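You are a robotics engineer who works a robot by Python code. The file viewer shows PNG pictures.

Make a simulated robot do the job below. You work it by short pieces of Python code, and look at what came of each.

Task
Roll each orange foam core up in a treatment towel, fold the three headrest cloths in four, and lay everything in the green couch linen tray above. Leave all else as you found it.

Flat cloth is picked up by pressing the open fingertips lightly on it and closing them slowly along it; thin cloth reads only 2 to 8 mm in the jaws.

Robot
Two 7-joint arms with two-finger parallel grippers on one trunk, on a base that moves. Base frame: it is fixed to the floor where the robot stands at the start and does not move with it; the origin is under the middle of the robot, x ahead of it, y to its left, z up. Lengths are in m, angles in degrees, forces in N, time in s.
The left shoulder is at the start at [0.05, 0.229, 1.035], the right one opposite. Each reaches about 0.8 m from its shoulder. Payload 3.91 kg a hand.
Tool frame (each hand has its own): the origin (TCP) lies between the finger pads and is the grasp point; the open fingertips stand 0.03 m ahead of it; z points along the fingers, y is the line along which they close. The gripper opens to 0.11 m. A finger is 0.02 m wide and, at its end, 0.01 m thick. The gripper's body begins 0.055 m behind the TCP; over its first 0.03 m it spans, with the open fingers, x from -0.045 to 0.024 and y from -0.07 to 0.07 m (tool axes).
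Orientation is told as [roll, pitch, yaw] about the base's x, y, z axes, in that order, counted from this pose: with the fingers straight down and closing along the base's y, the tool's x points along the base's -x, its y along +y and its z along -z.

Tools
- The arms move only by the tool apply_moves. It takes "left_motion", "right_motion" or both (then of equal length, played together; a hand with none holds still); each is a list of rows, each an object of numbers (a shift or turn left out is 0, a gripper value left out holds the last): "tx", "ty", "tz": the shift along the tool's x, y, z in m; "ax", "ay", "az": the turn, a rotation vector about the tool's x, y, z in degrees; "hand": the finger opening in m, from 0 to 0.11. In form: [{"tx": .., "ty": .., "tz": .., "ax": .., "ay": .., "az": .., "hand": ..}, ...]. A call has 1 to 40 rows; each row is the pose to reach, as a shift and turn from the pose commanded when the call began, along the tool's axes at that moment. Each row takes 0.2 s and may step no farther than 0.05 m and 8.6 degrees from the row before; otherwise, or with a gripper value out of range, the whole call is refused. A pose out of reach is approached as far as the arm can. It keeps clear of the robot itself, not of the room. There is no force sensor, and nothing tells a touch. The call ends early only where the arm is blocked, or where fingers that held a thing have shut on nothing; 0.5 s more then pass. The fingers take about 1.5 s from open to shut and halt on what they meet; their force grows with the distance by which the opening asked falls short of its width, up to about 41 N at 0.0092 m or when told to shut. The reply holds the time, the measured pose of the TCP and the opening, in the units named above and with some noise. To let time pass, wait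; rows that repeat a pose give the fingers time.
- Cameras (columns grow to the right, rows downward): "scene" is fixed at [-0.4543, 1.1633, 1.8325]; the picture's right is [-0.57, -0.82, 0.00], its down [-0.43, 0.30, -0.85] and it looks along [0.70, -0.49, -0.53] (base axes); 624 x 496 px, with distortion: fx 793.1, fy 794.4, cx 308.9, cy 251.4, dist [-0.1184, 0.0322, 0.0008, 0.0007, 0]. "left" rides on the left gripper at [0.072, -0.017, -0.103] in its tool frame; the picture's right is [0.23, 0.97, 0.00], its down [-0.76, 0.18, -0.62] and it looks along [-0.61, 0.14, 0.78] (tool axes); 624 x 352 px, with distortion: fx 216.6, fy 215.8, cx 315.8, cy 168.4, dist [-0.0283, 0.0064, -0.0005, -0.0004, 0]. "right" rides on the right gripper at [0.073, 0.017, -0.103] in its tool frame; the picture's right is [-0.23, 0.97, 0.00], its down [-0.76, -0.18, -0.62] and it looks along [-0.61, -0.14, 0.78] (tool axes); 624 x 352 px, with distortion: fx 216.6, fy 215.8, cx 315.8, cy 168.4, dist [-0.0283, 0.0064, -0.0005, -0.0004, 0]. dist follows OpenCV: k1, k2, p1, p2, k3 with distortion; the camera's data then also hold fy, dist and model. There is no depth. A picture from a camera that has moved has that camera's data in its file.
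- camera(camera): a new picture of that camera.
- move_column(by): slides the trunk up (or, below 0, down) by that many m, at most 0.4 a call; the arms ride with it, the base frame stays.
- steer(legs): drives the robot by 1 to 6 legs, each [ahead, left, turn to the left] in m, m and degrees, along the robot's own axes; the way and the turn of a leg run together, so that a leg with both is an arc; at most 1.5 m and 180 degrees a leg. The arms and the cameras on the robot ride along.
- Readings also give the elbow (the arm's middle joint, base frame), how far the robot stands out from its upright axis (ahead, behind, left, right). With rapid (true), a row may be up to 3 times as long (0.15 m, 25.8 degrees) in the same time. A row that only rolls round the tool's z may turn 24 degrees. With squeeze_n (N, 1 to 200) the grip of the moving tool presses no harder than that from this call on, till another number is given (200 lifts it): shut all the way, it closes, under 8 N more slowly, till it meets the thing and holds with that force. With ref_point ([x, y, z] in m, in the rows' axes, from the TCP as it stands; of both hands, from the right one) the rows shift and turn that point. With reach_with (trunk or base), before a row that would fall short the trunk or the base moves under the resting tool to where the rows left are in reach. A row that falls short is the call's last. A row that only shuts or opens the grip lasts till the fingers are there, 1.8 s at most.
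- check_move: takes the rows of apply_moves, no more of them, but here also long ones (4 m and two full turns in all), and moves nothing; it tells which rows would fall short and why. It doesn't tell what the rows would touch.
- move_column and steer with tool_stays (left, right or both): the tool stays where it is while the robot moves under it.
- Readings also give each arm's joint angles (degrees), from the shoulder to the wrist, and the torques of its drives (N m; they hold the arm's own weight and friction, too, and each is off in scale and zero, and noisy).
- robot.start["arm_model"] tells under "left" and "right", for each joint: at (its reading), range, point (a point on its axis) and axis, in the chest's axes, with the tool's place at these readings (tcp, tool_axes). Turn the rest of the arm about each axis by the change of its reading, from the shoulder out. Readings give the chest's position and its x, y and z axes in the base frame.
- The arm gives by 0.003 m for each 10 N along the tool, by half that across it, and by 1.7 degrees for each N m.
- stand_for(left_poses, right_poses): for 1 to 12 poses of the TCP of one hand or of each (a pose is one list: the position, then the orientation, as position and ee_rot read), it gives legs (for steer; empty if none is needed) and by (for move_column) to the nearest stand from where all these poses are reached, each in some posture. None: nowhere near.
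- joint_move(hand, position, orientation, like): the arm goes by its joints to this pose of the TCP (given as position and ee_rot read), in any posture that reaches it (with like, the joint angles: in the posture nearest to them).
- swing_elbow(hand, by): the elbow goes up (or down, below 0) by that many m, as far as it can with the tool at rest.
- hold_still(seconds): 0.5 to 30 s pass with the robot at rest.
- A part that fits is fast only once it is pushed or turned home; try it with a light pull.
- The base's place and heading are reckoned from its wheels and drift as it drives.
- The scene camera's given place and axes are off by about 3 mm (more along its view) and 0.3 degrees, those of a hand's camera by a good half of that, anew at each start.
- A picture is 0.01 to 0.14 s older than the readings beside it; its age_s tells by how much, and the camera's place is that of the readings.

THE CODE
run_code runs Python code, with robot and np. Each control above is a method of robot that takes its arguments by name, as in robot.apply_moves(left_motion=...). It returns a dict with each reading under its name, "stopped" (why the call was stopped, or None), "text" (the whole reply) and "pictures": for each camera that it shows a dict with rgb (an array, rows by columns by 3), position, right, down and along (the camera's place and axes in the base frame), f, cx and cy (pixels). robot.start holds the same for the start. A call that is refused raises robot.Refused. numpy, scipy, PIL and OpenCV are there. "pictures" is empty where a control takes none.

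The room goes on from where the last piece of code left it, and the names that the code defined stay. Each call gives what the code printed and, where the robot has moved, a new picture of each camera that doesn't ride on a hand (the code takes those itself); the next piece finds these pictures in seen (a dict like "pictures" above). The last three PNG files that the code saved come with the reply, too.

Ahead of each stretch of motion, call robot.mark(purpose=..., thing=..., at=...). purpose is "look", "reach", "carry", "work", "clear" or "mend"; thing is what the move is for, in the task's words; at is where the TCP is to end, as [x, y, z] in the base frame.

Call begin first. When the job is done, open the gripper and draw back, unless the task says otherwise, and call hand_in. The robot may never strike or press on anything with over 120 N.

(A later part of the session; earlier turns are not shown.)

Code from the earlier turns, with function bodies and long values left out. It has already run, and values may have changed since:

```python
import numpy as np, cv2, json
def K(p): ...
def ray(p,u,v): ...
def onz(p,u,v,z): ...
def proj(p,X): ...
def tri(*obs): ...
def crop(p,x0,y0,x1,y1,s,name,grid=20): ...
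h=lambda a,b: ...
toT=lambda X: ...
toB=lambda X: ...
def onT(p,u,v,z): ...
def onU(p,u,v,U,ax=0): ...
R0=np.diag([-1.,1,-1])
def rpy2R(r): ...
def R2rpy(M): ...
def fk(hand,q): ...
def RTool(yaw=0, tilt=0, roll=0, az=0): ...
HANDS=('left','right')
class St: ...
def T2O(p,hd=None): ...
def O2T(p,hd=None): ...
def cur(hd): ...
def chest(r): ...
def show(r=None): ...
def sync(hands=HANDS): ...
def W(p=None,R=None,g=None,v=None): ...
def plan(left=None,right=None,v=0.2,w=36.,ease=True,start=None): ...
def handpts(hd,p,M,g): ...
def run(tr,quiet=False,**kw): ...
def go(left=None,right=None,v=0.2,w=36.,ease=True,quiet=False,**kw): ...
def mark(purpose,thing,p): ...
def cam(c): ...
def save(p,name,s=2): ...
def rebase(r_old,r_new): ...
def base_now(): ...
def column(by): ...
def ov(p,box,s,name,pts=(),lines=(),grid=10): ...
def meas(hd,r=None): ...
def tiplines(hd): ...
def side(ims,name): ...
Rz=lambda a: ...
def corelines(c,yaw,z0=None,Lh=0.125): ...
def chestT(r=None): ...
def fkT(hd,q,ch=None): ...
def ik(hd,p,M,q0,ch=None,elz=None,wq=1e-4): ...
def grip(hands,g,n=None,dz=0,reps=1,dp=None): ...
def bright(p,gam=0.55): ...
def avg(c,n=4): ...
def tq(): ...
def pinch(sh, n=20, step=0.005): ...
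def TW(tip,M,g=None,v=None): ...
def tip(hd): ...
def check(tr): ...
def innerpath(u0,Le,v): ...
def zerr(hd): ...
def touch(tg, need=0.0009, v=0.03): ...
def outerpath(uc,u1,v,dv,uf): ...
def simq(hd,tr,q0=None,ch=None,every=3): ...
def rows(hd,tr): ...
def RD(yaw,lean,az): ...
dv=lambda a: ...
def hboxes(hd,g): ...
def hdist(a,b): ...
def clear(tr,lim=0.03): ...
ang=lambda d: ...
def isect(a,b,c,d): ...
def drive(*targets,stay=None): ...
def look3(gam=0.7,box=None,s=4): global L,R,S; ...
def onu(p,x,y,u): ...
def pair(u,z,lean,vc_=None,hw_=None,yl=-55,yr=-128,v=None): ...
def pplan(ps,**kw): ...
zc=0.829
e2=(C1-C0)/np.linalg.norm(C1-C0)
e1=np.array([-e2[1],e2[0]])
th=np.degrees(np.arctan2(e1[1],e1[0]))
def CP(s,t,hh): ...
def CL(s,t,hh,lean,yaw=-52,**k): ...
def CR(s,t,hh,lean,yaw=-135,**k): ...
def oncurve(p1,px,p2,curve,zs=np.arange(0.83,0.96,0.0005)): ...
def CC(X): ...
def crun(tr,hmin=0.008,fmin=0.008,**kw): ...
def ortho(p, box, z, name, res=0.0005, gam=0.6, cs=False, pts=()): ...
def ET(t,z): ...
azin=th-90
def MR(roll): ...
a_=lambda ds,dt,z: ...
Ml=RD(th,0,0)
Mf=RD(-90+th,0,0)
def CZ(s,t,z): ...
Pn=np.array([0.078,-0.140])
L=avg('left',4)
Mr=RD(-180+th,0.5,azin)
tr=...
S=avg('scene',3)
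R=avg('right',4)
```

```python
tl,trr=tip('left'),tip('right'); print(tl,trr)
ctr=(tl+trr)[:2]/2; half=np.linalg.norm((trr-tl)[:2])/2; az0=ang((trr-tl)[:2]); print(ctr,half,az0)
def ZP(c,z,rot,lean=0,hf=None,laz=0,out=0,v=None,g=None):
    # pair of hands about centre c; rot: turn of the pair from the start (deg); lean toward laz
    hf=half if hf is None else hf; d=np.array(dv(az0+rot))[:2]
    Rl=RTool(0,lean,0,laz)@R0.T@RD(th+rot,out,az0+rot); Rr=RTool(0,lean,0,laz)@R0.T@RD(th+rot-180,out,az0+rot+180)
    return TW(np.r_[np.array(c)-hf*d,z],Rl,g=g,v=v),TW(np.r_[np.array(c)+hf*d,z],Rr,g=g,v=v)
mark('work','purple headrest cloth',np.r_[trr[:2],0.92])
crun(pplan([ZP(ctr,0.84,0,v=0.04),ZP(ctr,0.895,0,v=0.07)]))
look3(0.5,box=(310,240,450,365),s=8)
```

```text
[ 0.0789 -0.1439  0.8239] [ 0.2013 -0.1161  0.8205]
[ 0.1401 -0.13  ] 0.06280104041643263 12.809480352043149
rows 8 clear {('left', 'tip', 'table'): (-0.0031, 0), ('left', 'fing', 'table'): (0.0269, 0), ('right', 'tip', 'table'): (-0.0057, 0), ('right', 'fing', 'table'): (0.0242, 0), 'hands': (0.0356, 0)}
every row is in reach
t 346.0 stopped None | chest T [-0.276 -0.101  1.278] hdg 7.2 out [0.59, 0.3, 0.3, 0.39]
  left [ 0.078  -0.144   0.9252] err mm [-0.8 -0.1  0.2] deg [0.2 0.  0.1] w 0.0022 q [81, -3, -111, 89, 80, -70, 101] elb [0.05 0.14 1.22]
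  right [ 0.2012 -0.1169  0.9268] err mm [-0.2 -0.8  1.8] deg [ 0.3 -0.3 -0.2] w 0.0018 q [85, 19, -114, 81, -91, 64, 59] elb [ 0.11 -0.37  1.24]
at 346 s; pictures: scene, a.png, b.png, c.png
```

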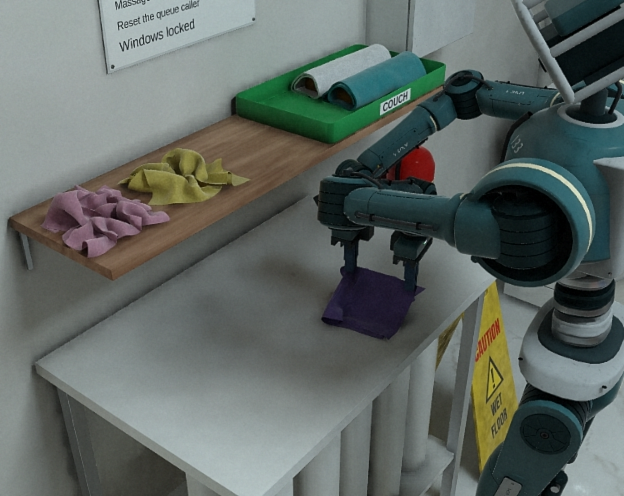

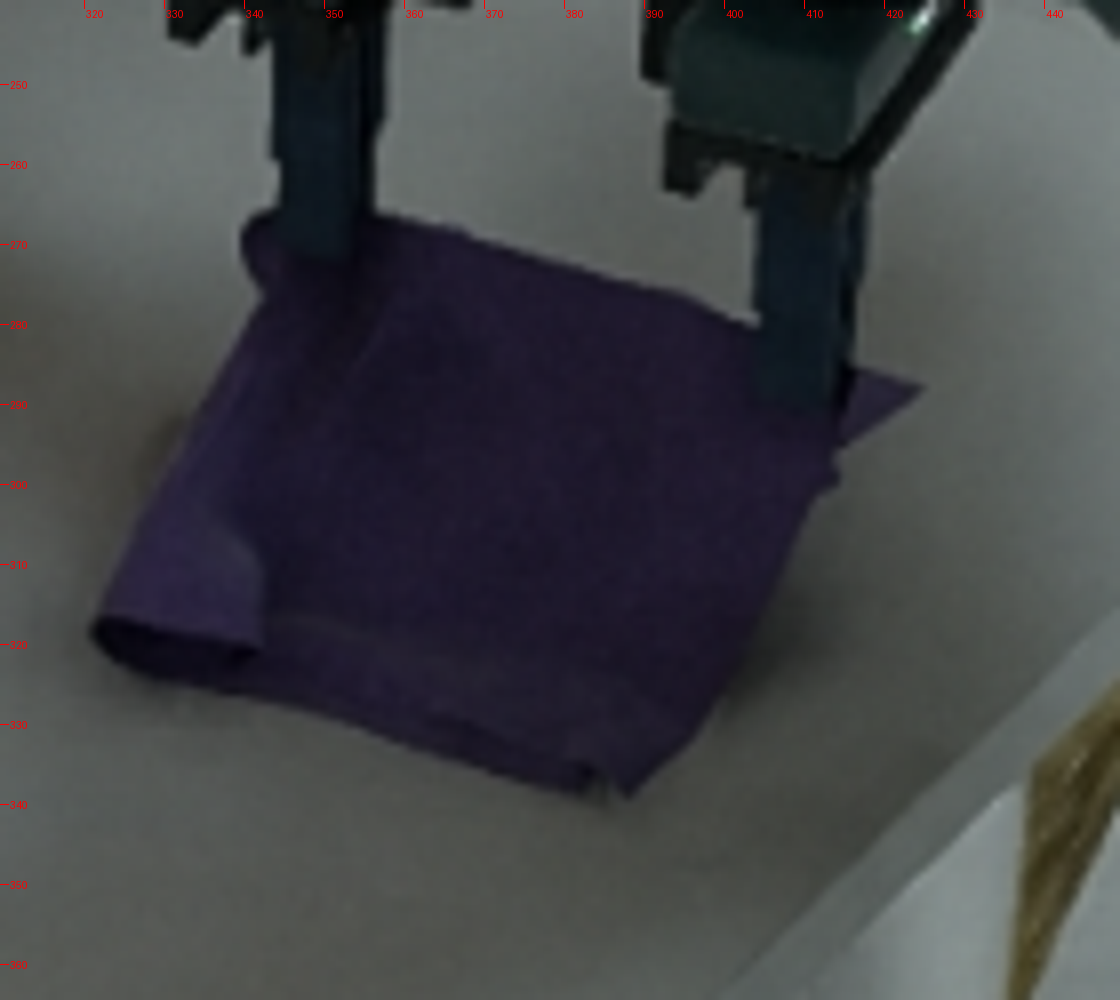

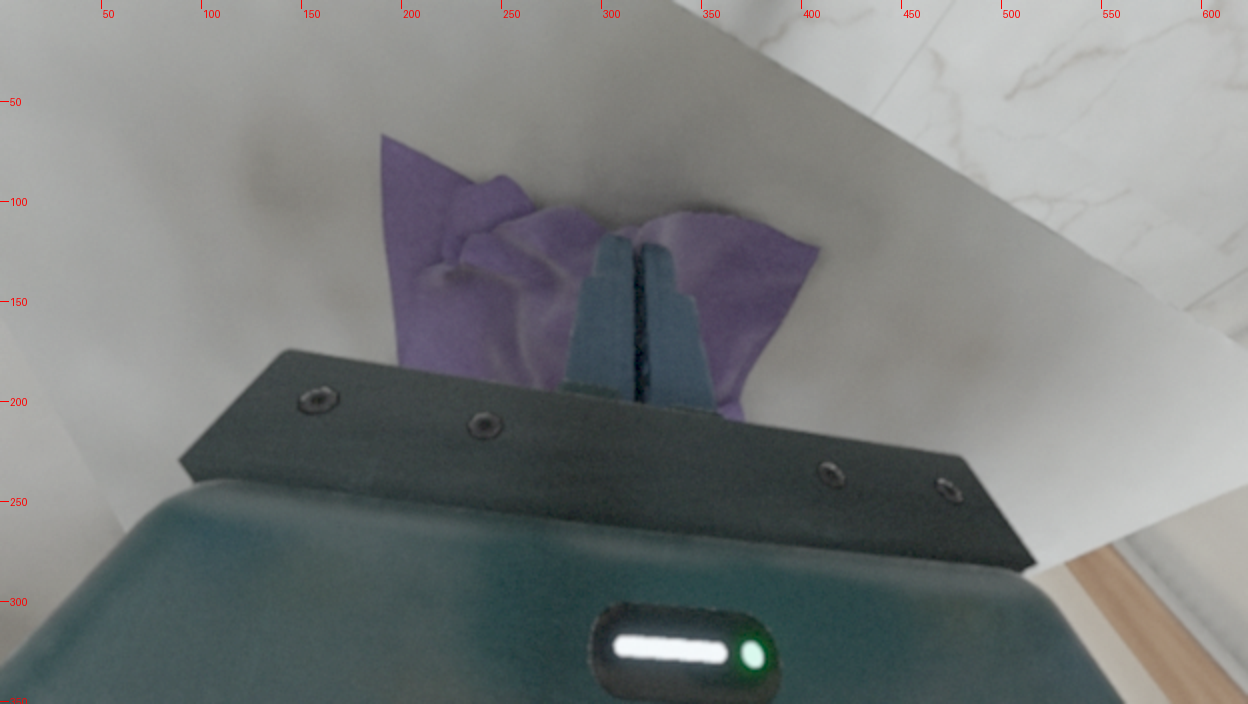

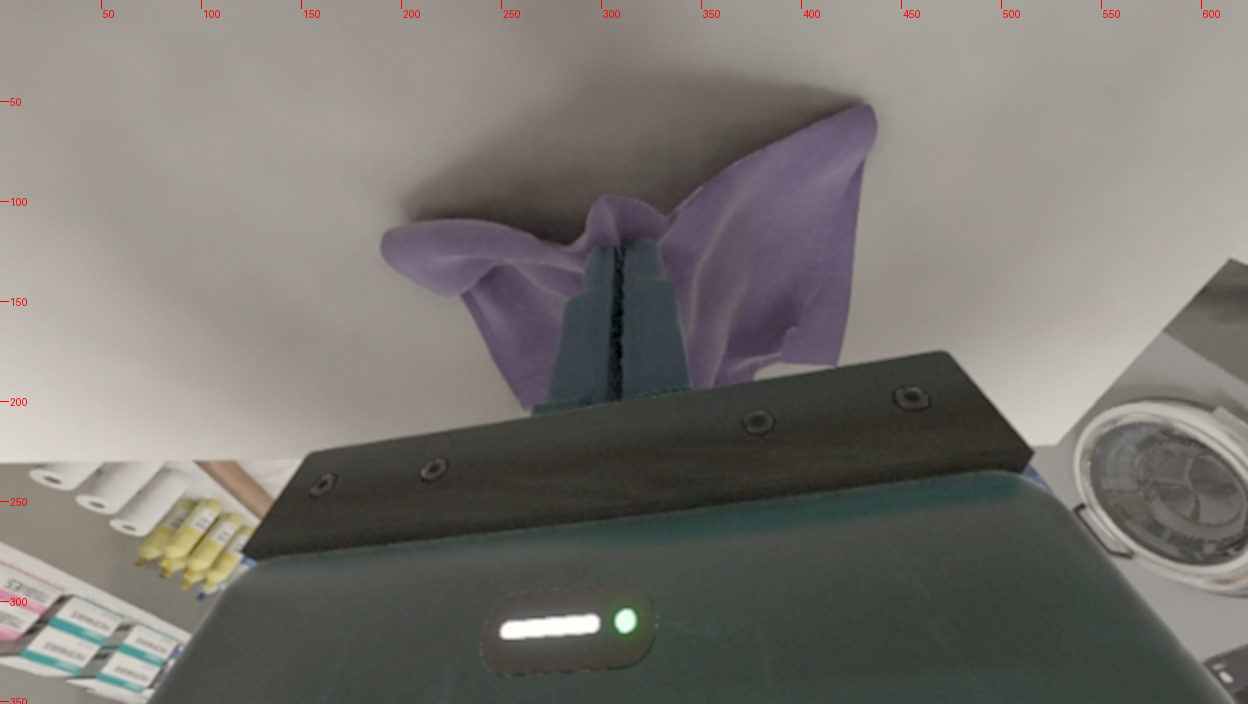

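```python
cr=onz(L,190.5,67,zc); print('B right',cr.round(3),np.linalg.norm(cr-tip('left')))
print('scene B right',onz(S,424.5,287.5,zc).round(3),' B left',onz(S,382,338.5,zc).round(3),'T left',onz(S,388,339,zc).round(3),np.linalg.norm(onz(S,382,338.5,zc)-tip('left')))
ov(bright(L,0.45),(180,55,420,215),5,'a.png')
```

```text
B right [ 0.1   -0.253  0.829] 0.12944168493516023
scene B right [ 0.094 -0.252  0.829]  B left [ 0.069 -0.039  0.829] T left [ 0.058 -0.045  0.829] 0.12458405254199656
at 346 s; pictures: a.png
```

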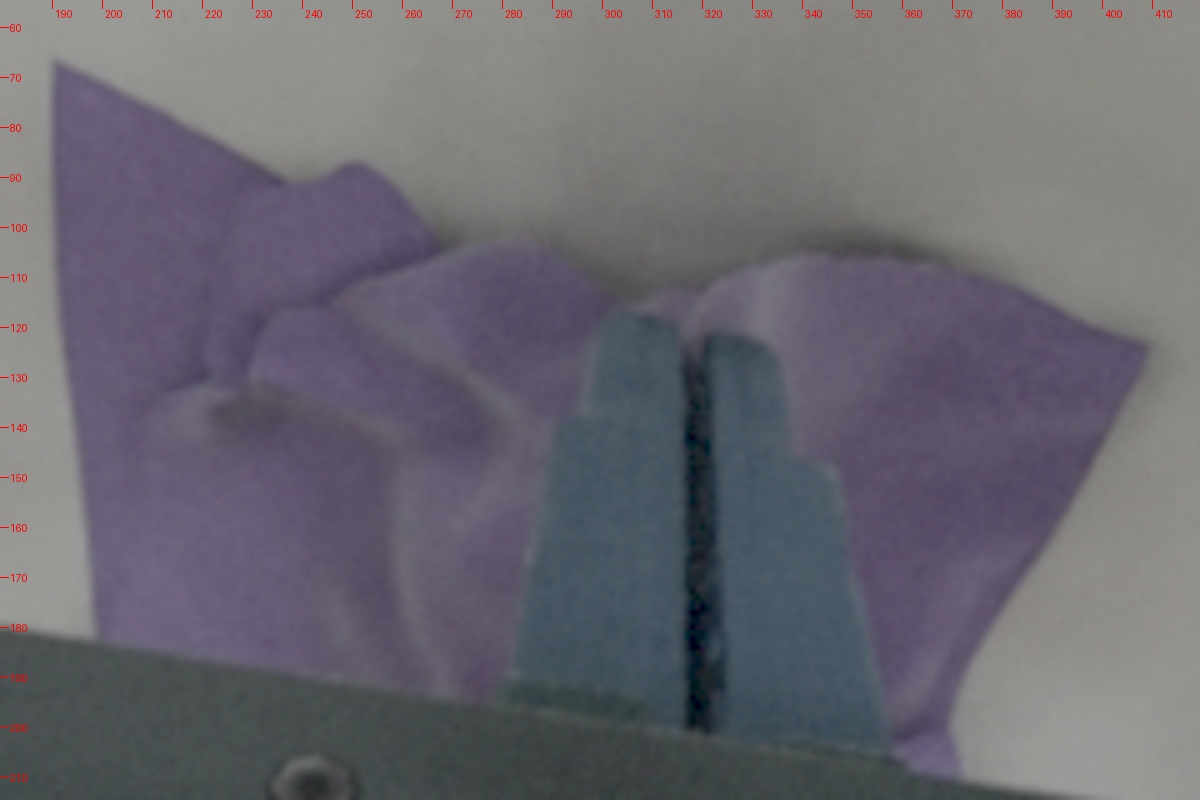

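```python
tr=pplan([ZP((0.115,-0.13),0.955,-5),ZP((0.105,-0.13),1.02,-25),ZP((0.15,-0.13),1.14,-60,lean=12,laz=15),ZP((0.19,-0.135),1.26,-86,lean=28,laz=17)],v=0.13,w=30)
check(tr)
for hd in HANDS: simq(hd,tr,every=3)
```

```text
rows 19 clear {('right', 'cam', 'shelf'): (0.0208, 2), 'hands': (0.0334, 4)}
every row is in reach
   0 [82, -3, -110, 91, 81, -71, 101] 0.0 [0.05 0.14 1.23]
   3 [89, 1, -105, 102, 86, -76, 97] 0.0 [0.05 0.16 1.27]
   6 [95, 5, -100, 109, 91, -80, 81] 0.0 [0.05 0.18 1.3 ]
   9 [101, 8, -96, 109, 94, -85, 63] 0.0 [0.04 0.19 1.34]
   12 [107, 10, -92, 106, 95, -89, 41] 0.0 [0.03 0.2  1.37]
   15 [114, 9, -90, 101, 94, -94, 22] 0.0 [0.02 0.19 1.4 ]
   18 [119, 8, -88, 95, 91, -97, 5] 0.0 [0.01 0.19 1.43]
   18 [119, 8, -88, 95, 91, -97, 5] 0.0 [0.01 0.19 1.43]
   0 [86, 20, -113, 84, -91, 65, 61] 0.0 [ 0.11 -0.37  1.25]
   3 [94, 25, -111, 95, -88, 70, 74] 0.0 [ 0.1  -0.4   1.29]
   6 [100, 30, -109, 101, -84, 74, 91] 0.0 [ 0.09 -0.42  1.32]
   9 [107, 35, -107, 106, -84, 76, 107] 0.0 [ 0.08 -0.45  1.35]
   12 [113, 39, -105, 108, -83, 78, 122] 0.0 [ 0.06 -0.47  1.37]
   15 [120, 43, -102, 111, -84, 79, 136] 0.0 [ 0.03 -0.49  1.39]
   18 [126, 46, -100, 111, -84, 80, 147] 0.0 [ 0.02 -0.5   1.41]
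   18 [126, 46, -100, 111, -84, 80, 147] 0.0 [ 0.02 -0.5   1.41]
at 346 s; pictures: scene
```

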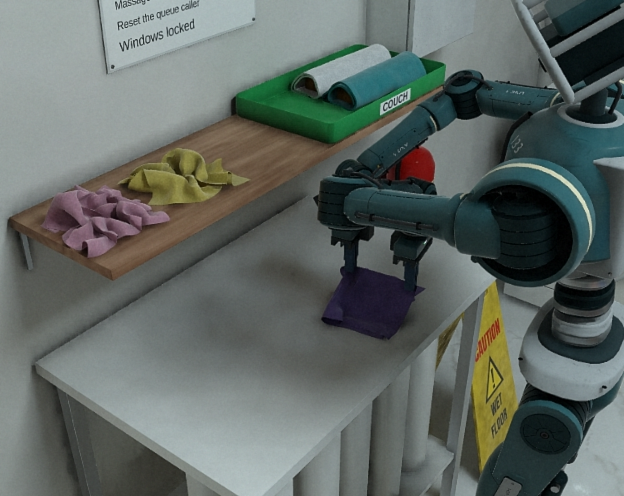

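```python
tr=pplan([ZP((0.115,-0.13),0.955,-5),ZP((0.105,-0.13),1.01,-22)],v=0.1,w=30)
mark('work','purple headrest cloth',tr['right'][-1][0])
crun(tr)
look3(0.5,box=(310,190,460,340),s=7)
```

```text
rows 8 clear {('right', 'cam', 'shelf'): (0.0203, 4), 'hands': (0.0343, 5)}
every row is in reach
t 348.1 stopped None | chest T [-0.276 -0.101  1.278] hdg 7.2 out [0.54, 0.3, 0.3, 0.43]
  left [ 0.0431 -0.1199  1.0401] err mm [0.1 0.  0.1] deg [ 0.1 -0.1  0. ] w 0.0022 q [93, 4, -102, 107, 90, -78, 86] elb [0.05 0.17 1.29]
  right [ 0.1666 -0.1409  1.0412] err mm [-0.4 -0.9  1.2] deg [ 0.1 -0.4 -0.2] w 0.0018 q [99, 28, -110, 100, -85, 73, 87] elb [ 0.1  -0.42  1.32]
at 348 s; pictures: scene, a.png, b.png, c.png
```

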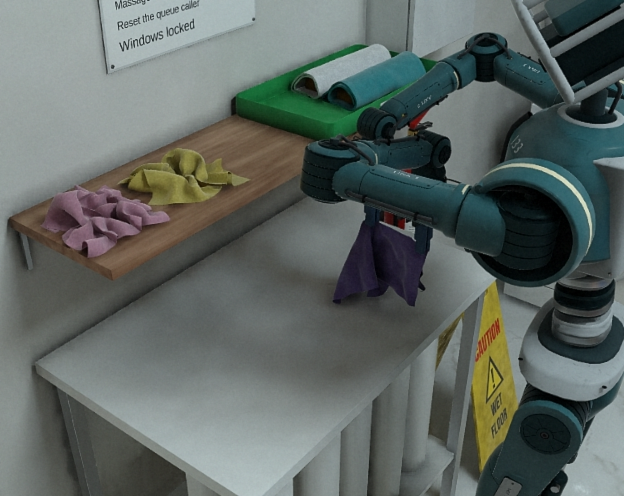

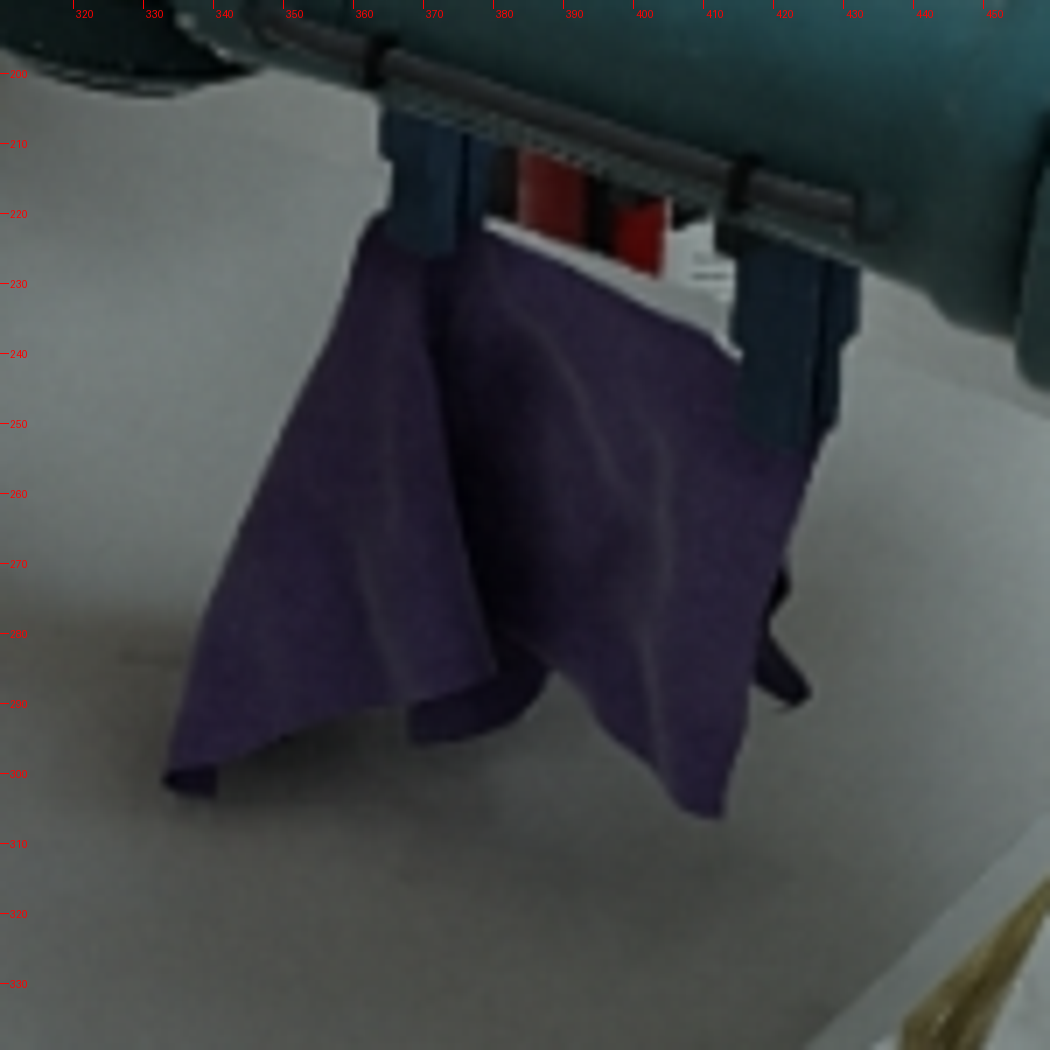

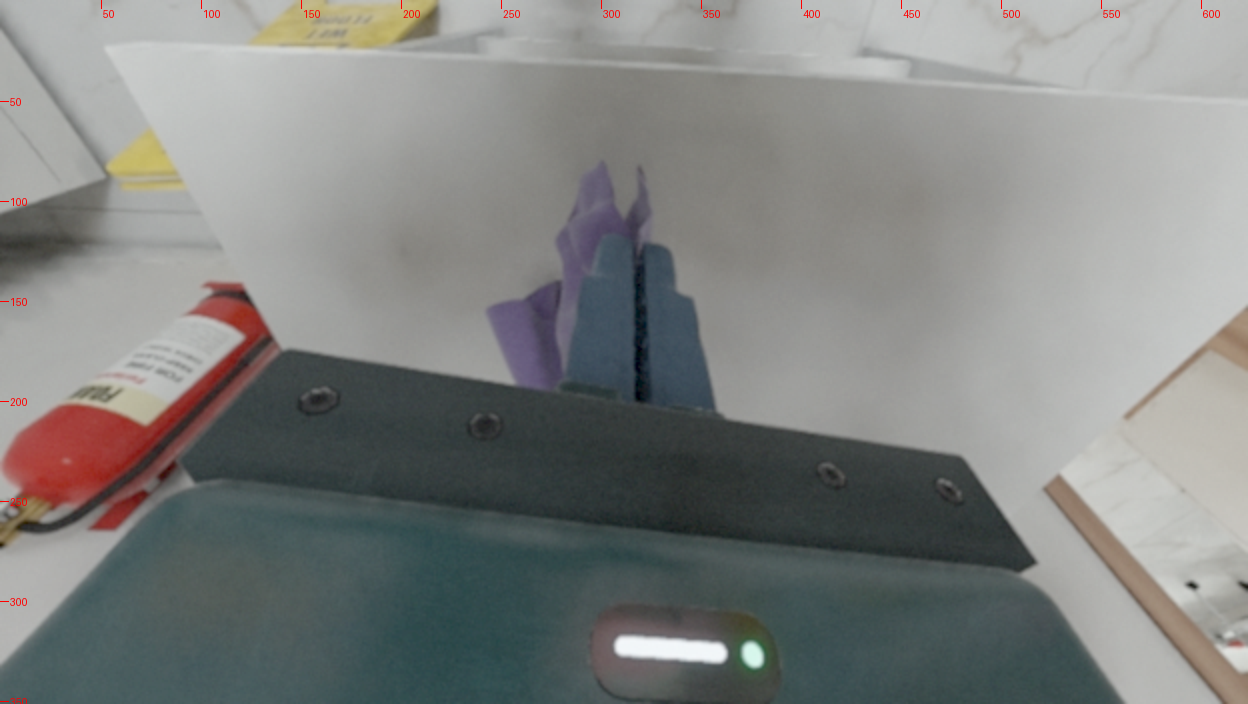

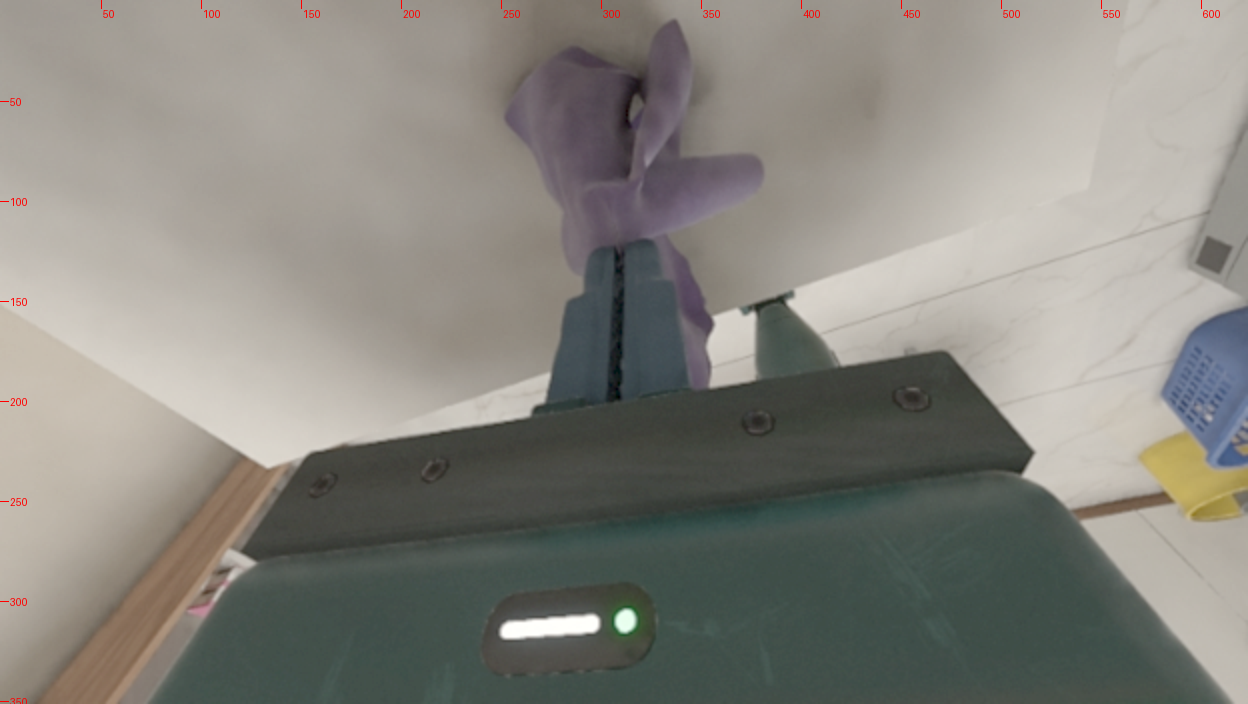

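```python
tl,trr=tip('left'),tip('right'); d_=(trr-tl); d_/=np.linalg.norm(d_); n_=np.array([-d_[1],d_[0],0])
def HC(X): X=np.array(X)-tl; return np.array([X@d_,X@n_,X[2]]).round(3)
for nm,obs in [('L half F1 end',[(S,333,301),(R,337,10)]),('R half F1 end',[(R,381,83),(L,243,154)]),('R half F1 end s',[(R,381,83),(S,368,295)]),('pleat',[(S,380,285),(R,252,58)]),('near L',[(S,411,306),(L,319,82)]),('near R',[(S,424,289),(L,300,81)]),('x',[(R,285,24),(S,360,290)])]:
    X,e=tri(*obs); print(nm,HC(X),e)
print(HC(trr))
ov(bright(R,0.5),(230,0,400,200),5,'a.png'); ov(bright(L,0.5),(225,65,365,205),7,'b.png')
```

```text
L half F1 end [ 0.205 -0.017 -0.233] [0.0356, 0.0356]
R half F1 end [ 0.111 -0.072 -0.107] [0.003, 0.003]
R half F1 end s [ 0.118 -0.045 -0.168] [0.0438, 0.0438]
pleat [ 0.13   0.032 -0.122] [0.0457, 0.0457]
near L [ 0.006  0.005 -0.135] [0.0003, 0.0003]
near R [-0.003 -0.018 -0.098] [0.0016, 0.0016]
x [ 0.171  0.011 -0.172] [0.0189, 0.0189]
[0.126 0.    0.   ]
at 348 s; pictures: a.png, b.png
```

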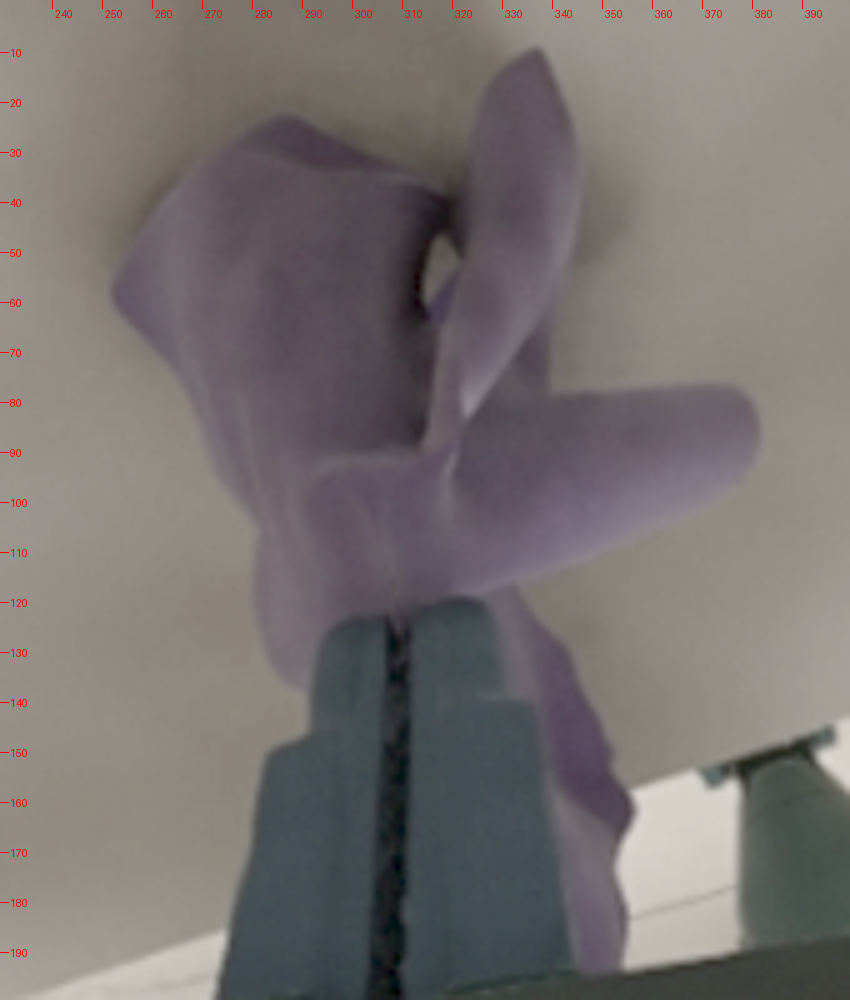

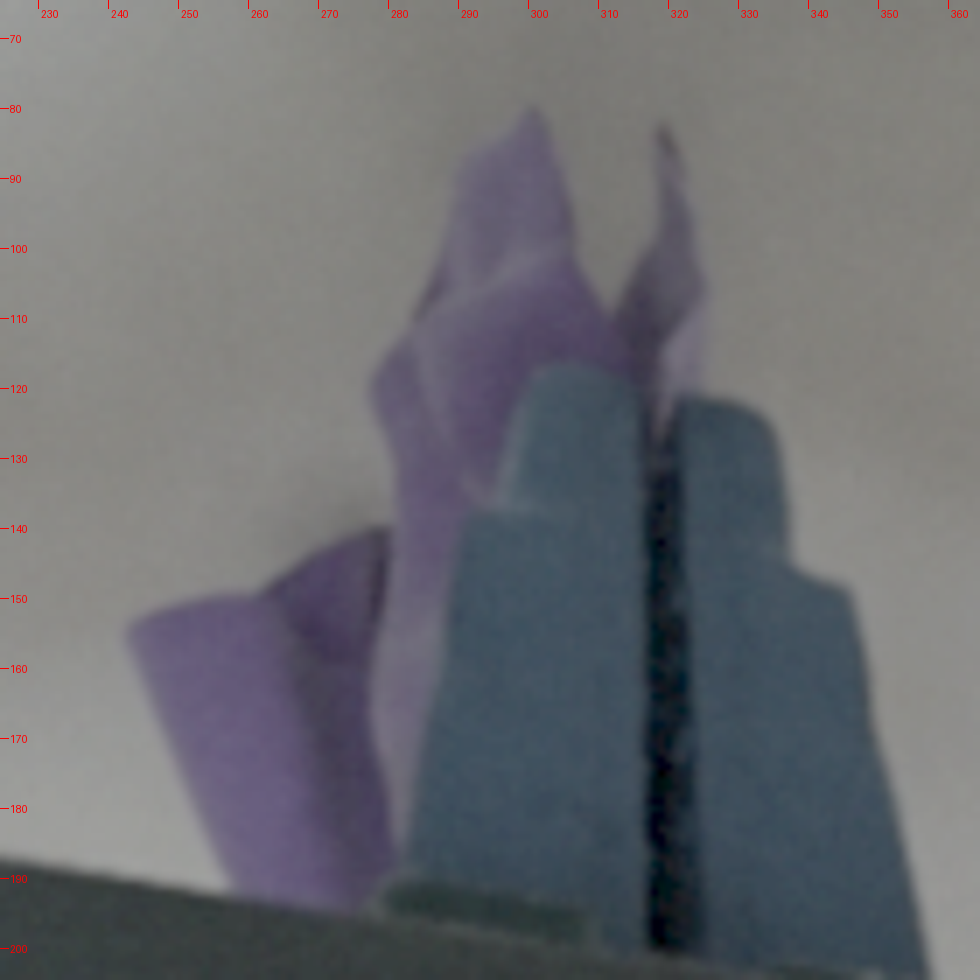

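```python
tr=pplan([ZP((0.075,-0.135),1.045,-50),ZP((0.05,-0.14),1.02,-76),ZP((0.11,-0.12),0.93,-84,lean=4),ZP((0.19,-0.095),0.865,-86,lean=6),ZP((0.25,-0.08),0.838,-86,lean=6)],v=0.12,w=32)
mark('mend','purple headrest cloth',tr['right'][-1][0])
check(tr); simq('right',tr)
crun(tr)
look3(0.5,box=(290,210,460,360),s=6)
```

```text
rows 22 clear {('left', 'tip', 'table'): (0.0077, 21), ('right', 'tip', 'table'): (0.0077, 21), 'hands': (0.0321, 6)}
every row is in reach
   0 [100, 29, -110, 101, -84, 73, 90] 0.0 [ 0.09 -0.42  1.32]
   3 [104, 35, -110, 110, -83, 75, 111] 0.0 [ 0.08 -0.45  1.34]
   6 [106, 40, -112, 120, -85, 74, 135] 0.0 [ 0.07 -0.47  1.34]
   9 [103, 41, -115, 124, -92, 71, 154] 0.0 [ 0.07 -0.48  1.33]
   12 [96, 36, -119, 115, -100, 65, 158] 0.0 [ 0.08 -0.45  1.29]
   15 [89, 30, -119, 101, -103, 60, 156] 0.0 [ 0.1  -0.42  1.26]
   18 [83, 22, -118, 83, -100, 57, 147] 0.0 [ 0.1  -0.39  1.23]
   21 [78, 15, -115, 63, -94, 56, 134] 0.0 [ 0.1  -0.35  1.21]
   21 [78, 15, -115, 63, -94, 56, 134] 0.0 [ 0.1  -0.35  1.21]
rows 22 clear {('left', 'tip', 'table'): (0.0077, 21), ('right', 'tip', 'table'): (0.0077, 21), 'hands': (0.0321, 6)}
every row is in reach
t 353.5 stopped None | chest T [-0.276 -0.101  1.278] hdg 7.2 out [0.6, 0.3, 0.32, 0.37]
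  left [ 0.2282 -0.0201  0.8679] err mm [-0.5 -0.2  0.1] deg [ 0.1  0.1 -0.2] w 0.0022 q [76, 6, -112, 65, 81, -60, -16] elb [0.04 0.19 1.19]
  right [ 0.2646 -0.1412  0.8688] err mm [-0.4 -1.   1. ] deg [ 0.2 -0.1 -0. ] w 0.0018 q [78, 16, -115, 64, -95, 56, 134] elb [ 0.1  -0.35  1.21]
at 354 s; pictures: scene, a.png, b.png, c.png
```

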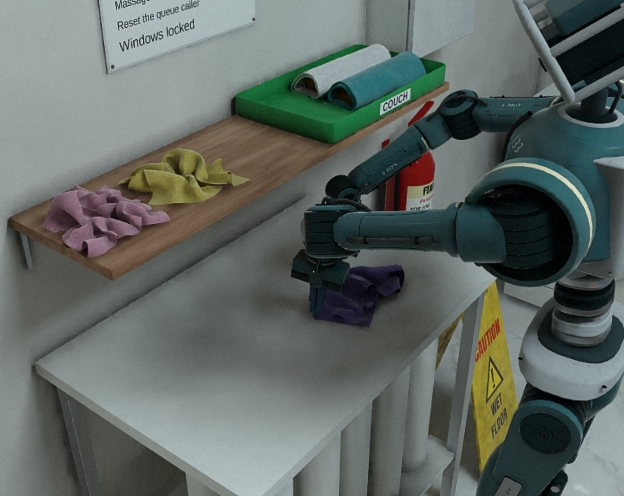

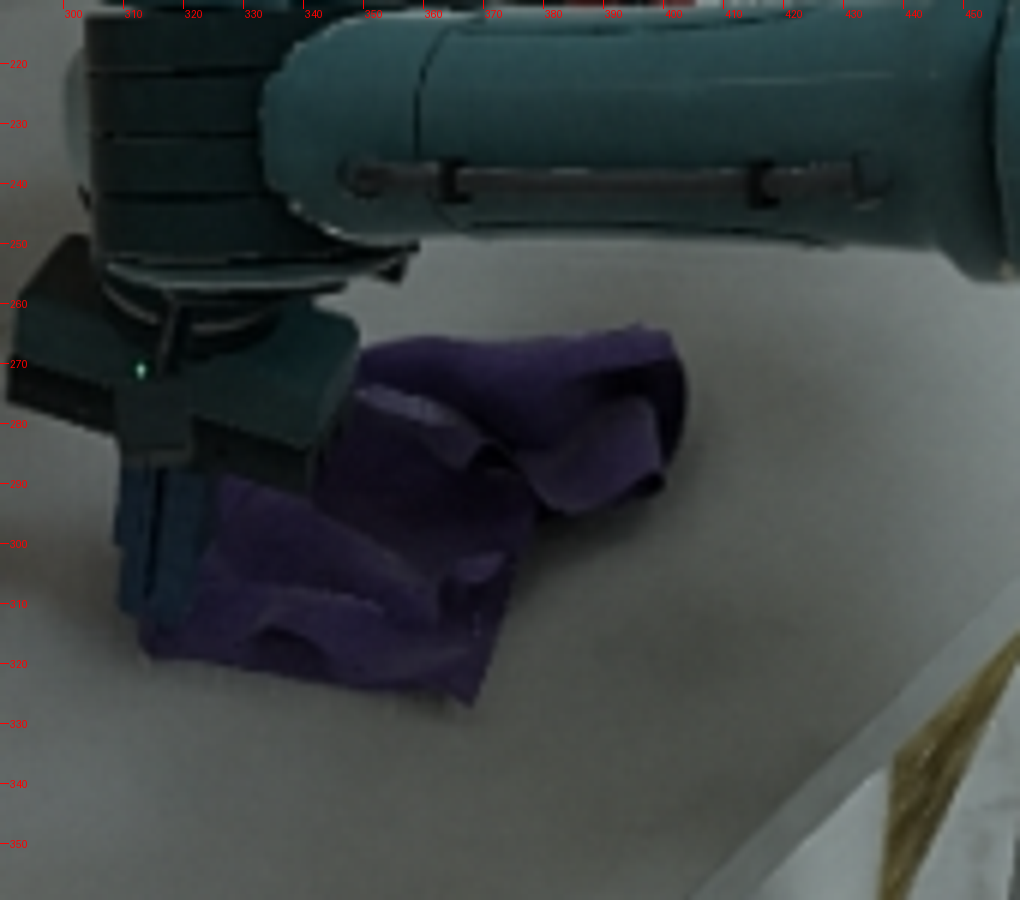

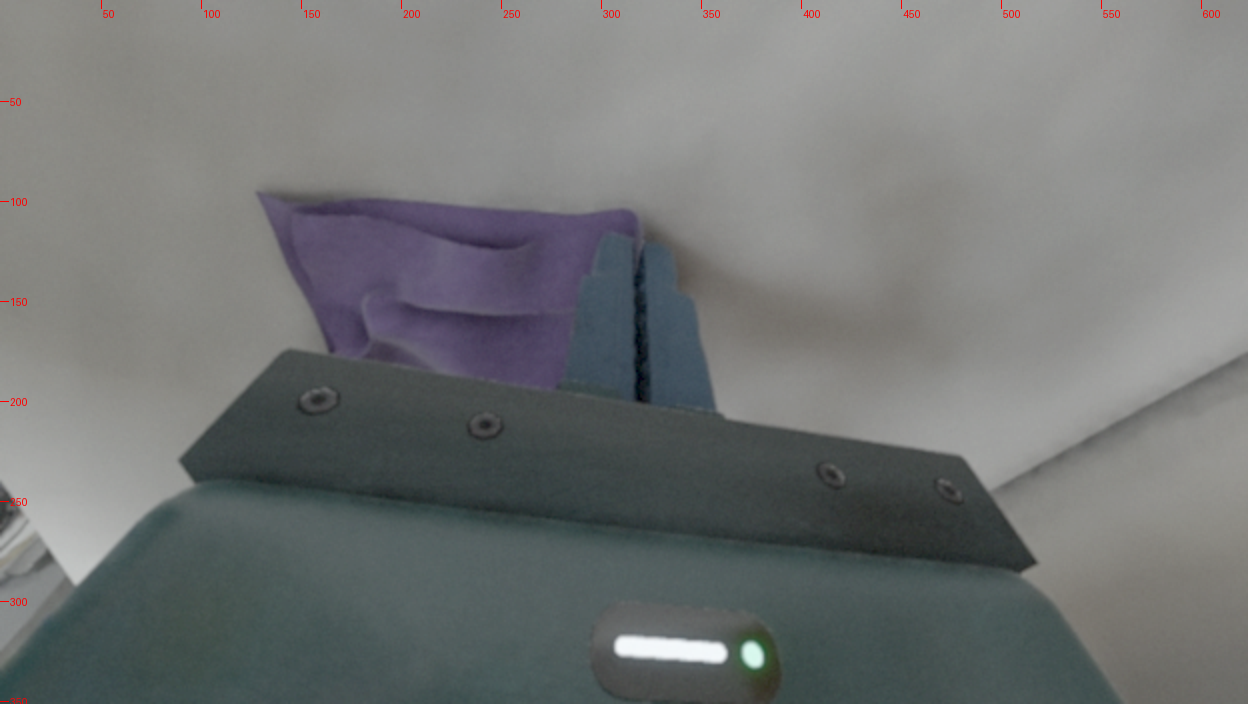

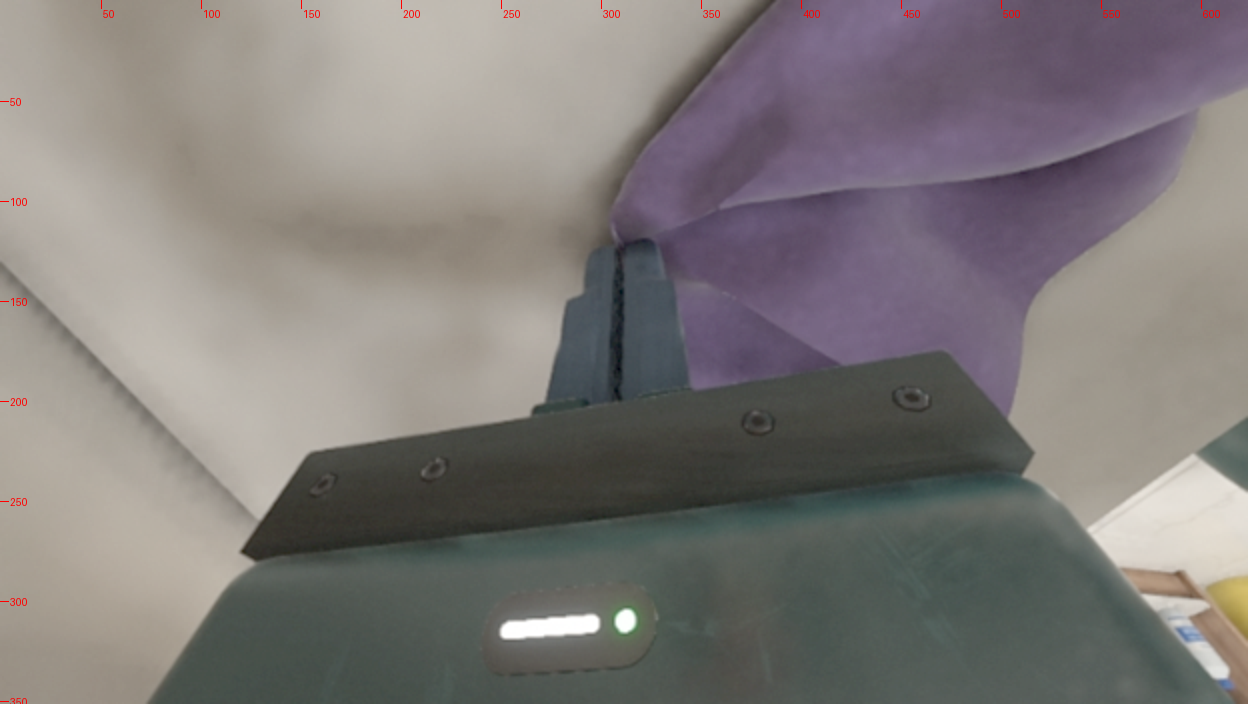

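```python
tl,trr=tip('left'),tip('right'); Rl,Rr=cur('left')[1],cur('right')[1]
mark('clear','purple headrest cloth',(0.12,-0.23,0.96))
tr=plan(left=[TW(tl+[0,0,0.002],Rl,g=0.02),TW(tl+[-0.005,0,0.05],Rl,g=0.03),TW((0.17,-0.02,0.915),RD(-50,0,0),g=0.036),TW((0.13,-0.035,0.905),RD(-30,0,0),g=0.036)],
        right=[TW(trr+[0,0,0.002],Rr,g=0.02),TW(trr+[-0.005,0,0.055],Rr,g=0.03),TW((0.20,-0.2,0.925),RD(-215,0,0),g=0.036),TW((0.16,-0.245,0.935),RD(-165,0,0),g=0.036)],v=0.14,w=42)
crun(tr)
S=avg('scene',3);R=avg('right',4);L=avg('left',4)
ortho(R,(0.04,0.30,-0.33,0.03),zc+0.008,'a.png',res=0.0004,gam=0.5);ortho(L,(0.04,0.30,-0.33,0.03),zc+0.002,'b.png',res=0.0004,gam=0.5);ov(bright(S,0.55),(300,245,420,335),9,'c.png')
```

```text
rows 16 clear {('left', 'tip', 'table'): (0.0076, 0), ('right', 'tip', 'table'): (0.0076, 0), ('right', 'wrist', 'shelf'): (0.0091, 4), 'hands': (0.0355, 0)}
every row is in reach
t 358.1 stopped None | chest T [-0.276 -0.101  1.28 ] hdg 7.2 out [0.53, 0.3, 0.35, 0.5]
  left [ 0.1294 -0.0347  0.9347] err mm [-0.6  0.3 -0.3] deg [ 0.1 -0.2 -0.1] w 0.0356 q [82, 14, -110, 93, 81, -69, 45] elb [0.04 0.23 1.23]
  right [ 0.1597 -0.2458  0.9656] err mm [-0.3 -0.8  0.6] deg [ 0.1 -0.3  0.2] w 0.0356 q [94, 44, -119, 106, -95, 64, 55] elb [ 0.06 -0.49  1.29]
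at 358 s; pictures: scene, a.png, b.png, c.png
```

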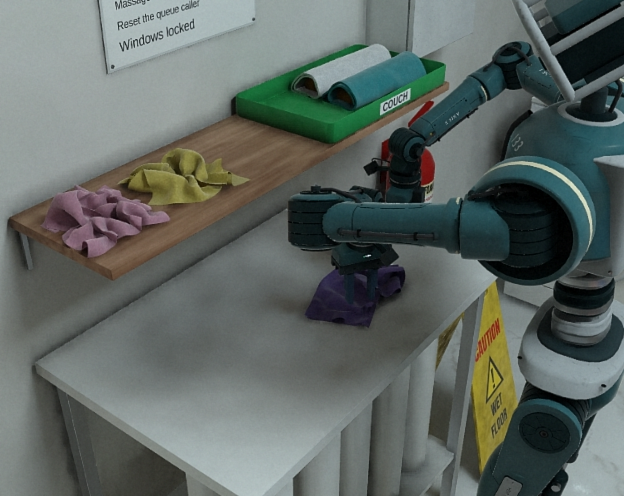

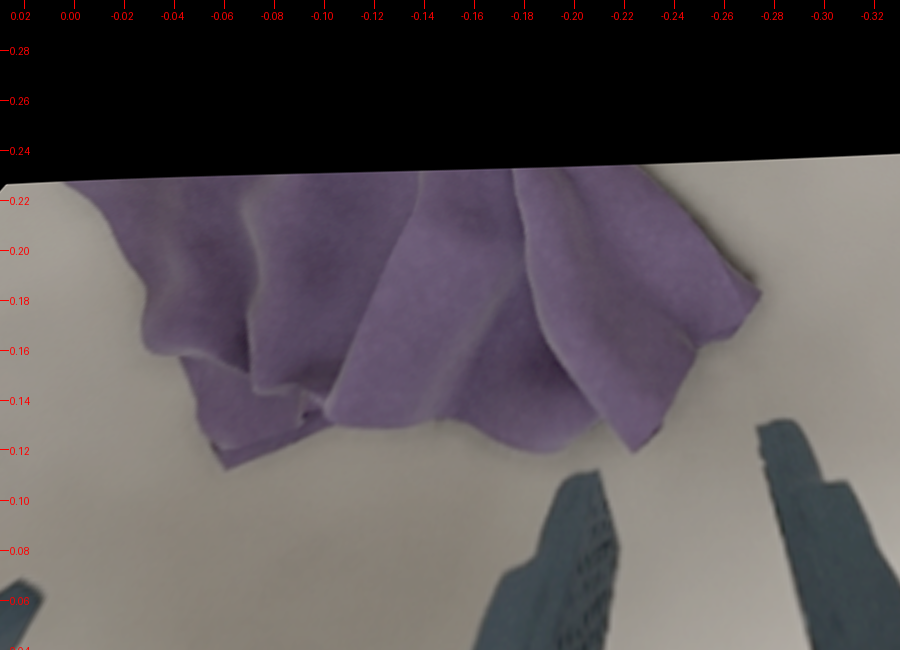

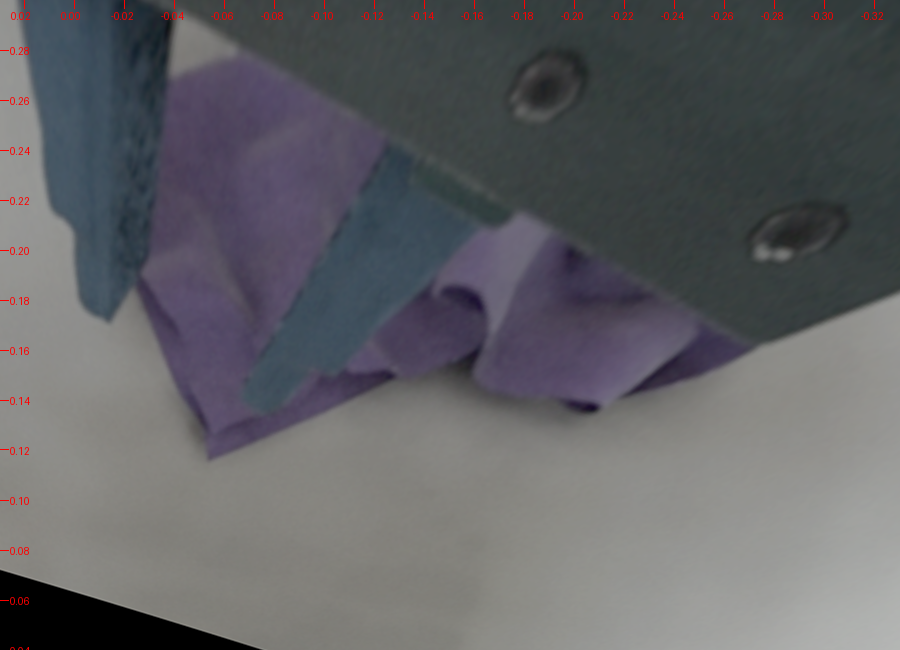

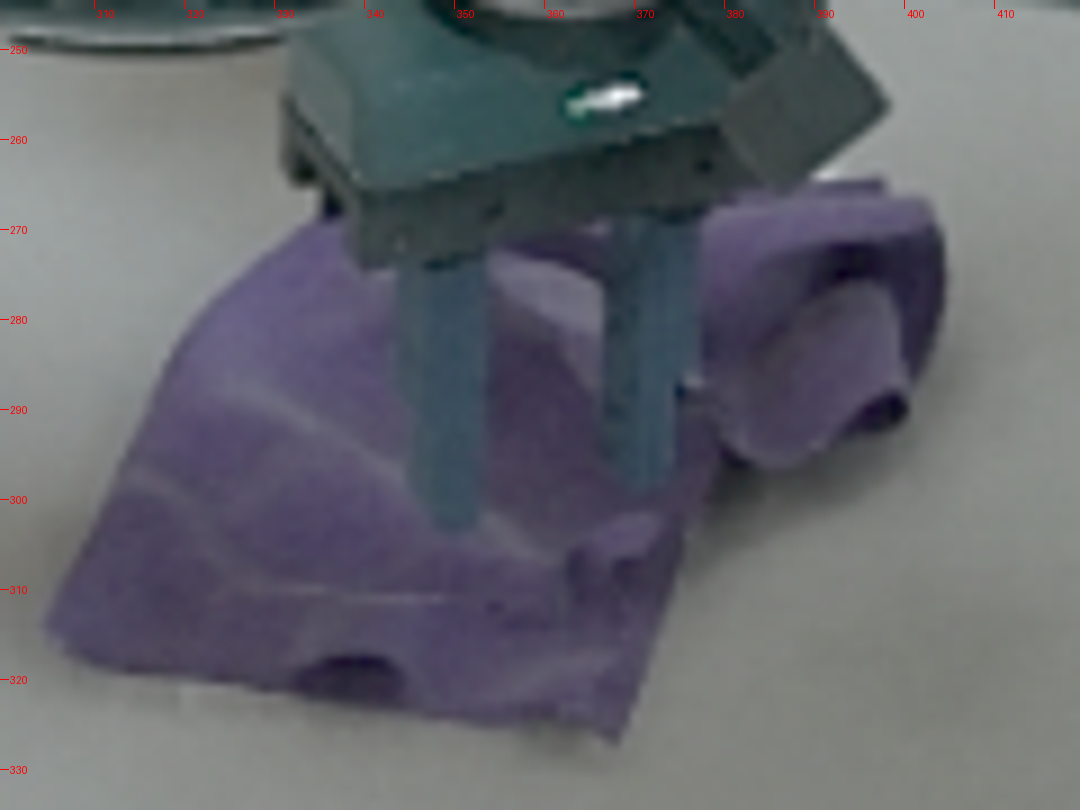

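```python
bis=-30; Pc=np.array([0.122,-0.058])+0.026*np.array(dv(bis))[:2]
Mr=RD(bis-180,0.4,bis-90)
mark('reach','purple headrest cloth',np.r_[Pc,0.855])
tr=plan(left=[TW((0.09,0.05,0.92),RD(-30,0,0)),TW((0.06,0.075,0.90),RD(-30,0,0),g=0.03)],right=[TW((0.155,-0.15,0.905),RD(-195,0,0)),TW(np.r_[Pc,0.862],Mr,g=0.03)],v=0.14,w=42)
crun(tr)
R=avg('right',4);L=avg('left',4)
ortho(R,(0.09,0.21,-0.14,-0.01),zc+0.001,'a.png',res=0.00015,gam=0.5,pts=[Pc]);ortho(L,(0.09,0.21,-0.14,-0.01),zc+0.001,'b.png',res=0.00015,gam=0.5,pts=[Pc])
```

```text
rows 8 clear {'hands': (0.0518, 3)}
every row is in reach
t 360.1 stopped None | chest T [-0.276 -0.101  1.278] hdg 7.2 out [0.51, 0.3, 0.47, 0.35]
  left [0.0597 0.0749 0.9299] err mm [-0.3 -0.1 -0.1] deg [ 0.  -0.1 -0.1] w 0.0295 q [85, 37, -116, 116, 72, -66, 46] elb [-0.02  0.34  1.25]
  right [ 0.1443 -0.0713  0.8929] err mm [-0.3 -0.4  0.9] deg [ 0.2 -0.1 -0.1] w 0.0299 q [81, 12, -115, 84, -97, 63, 113] elb [ 0.11 -0.33  1.22]
at 360 s; pictures: scene, a.png, b.png
```

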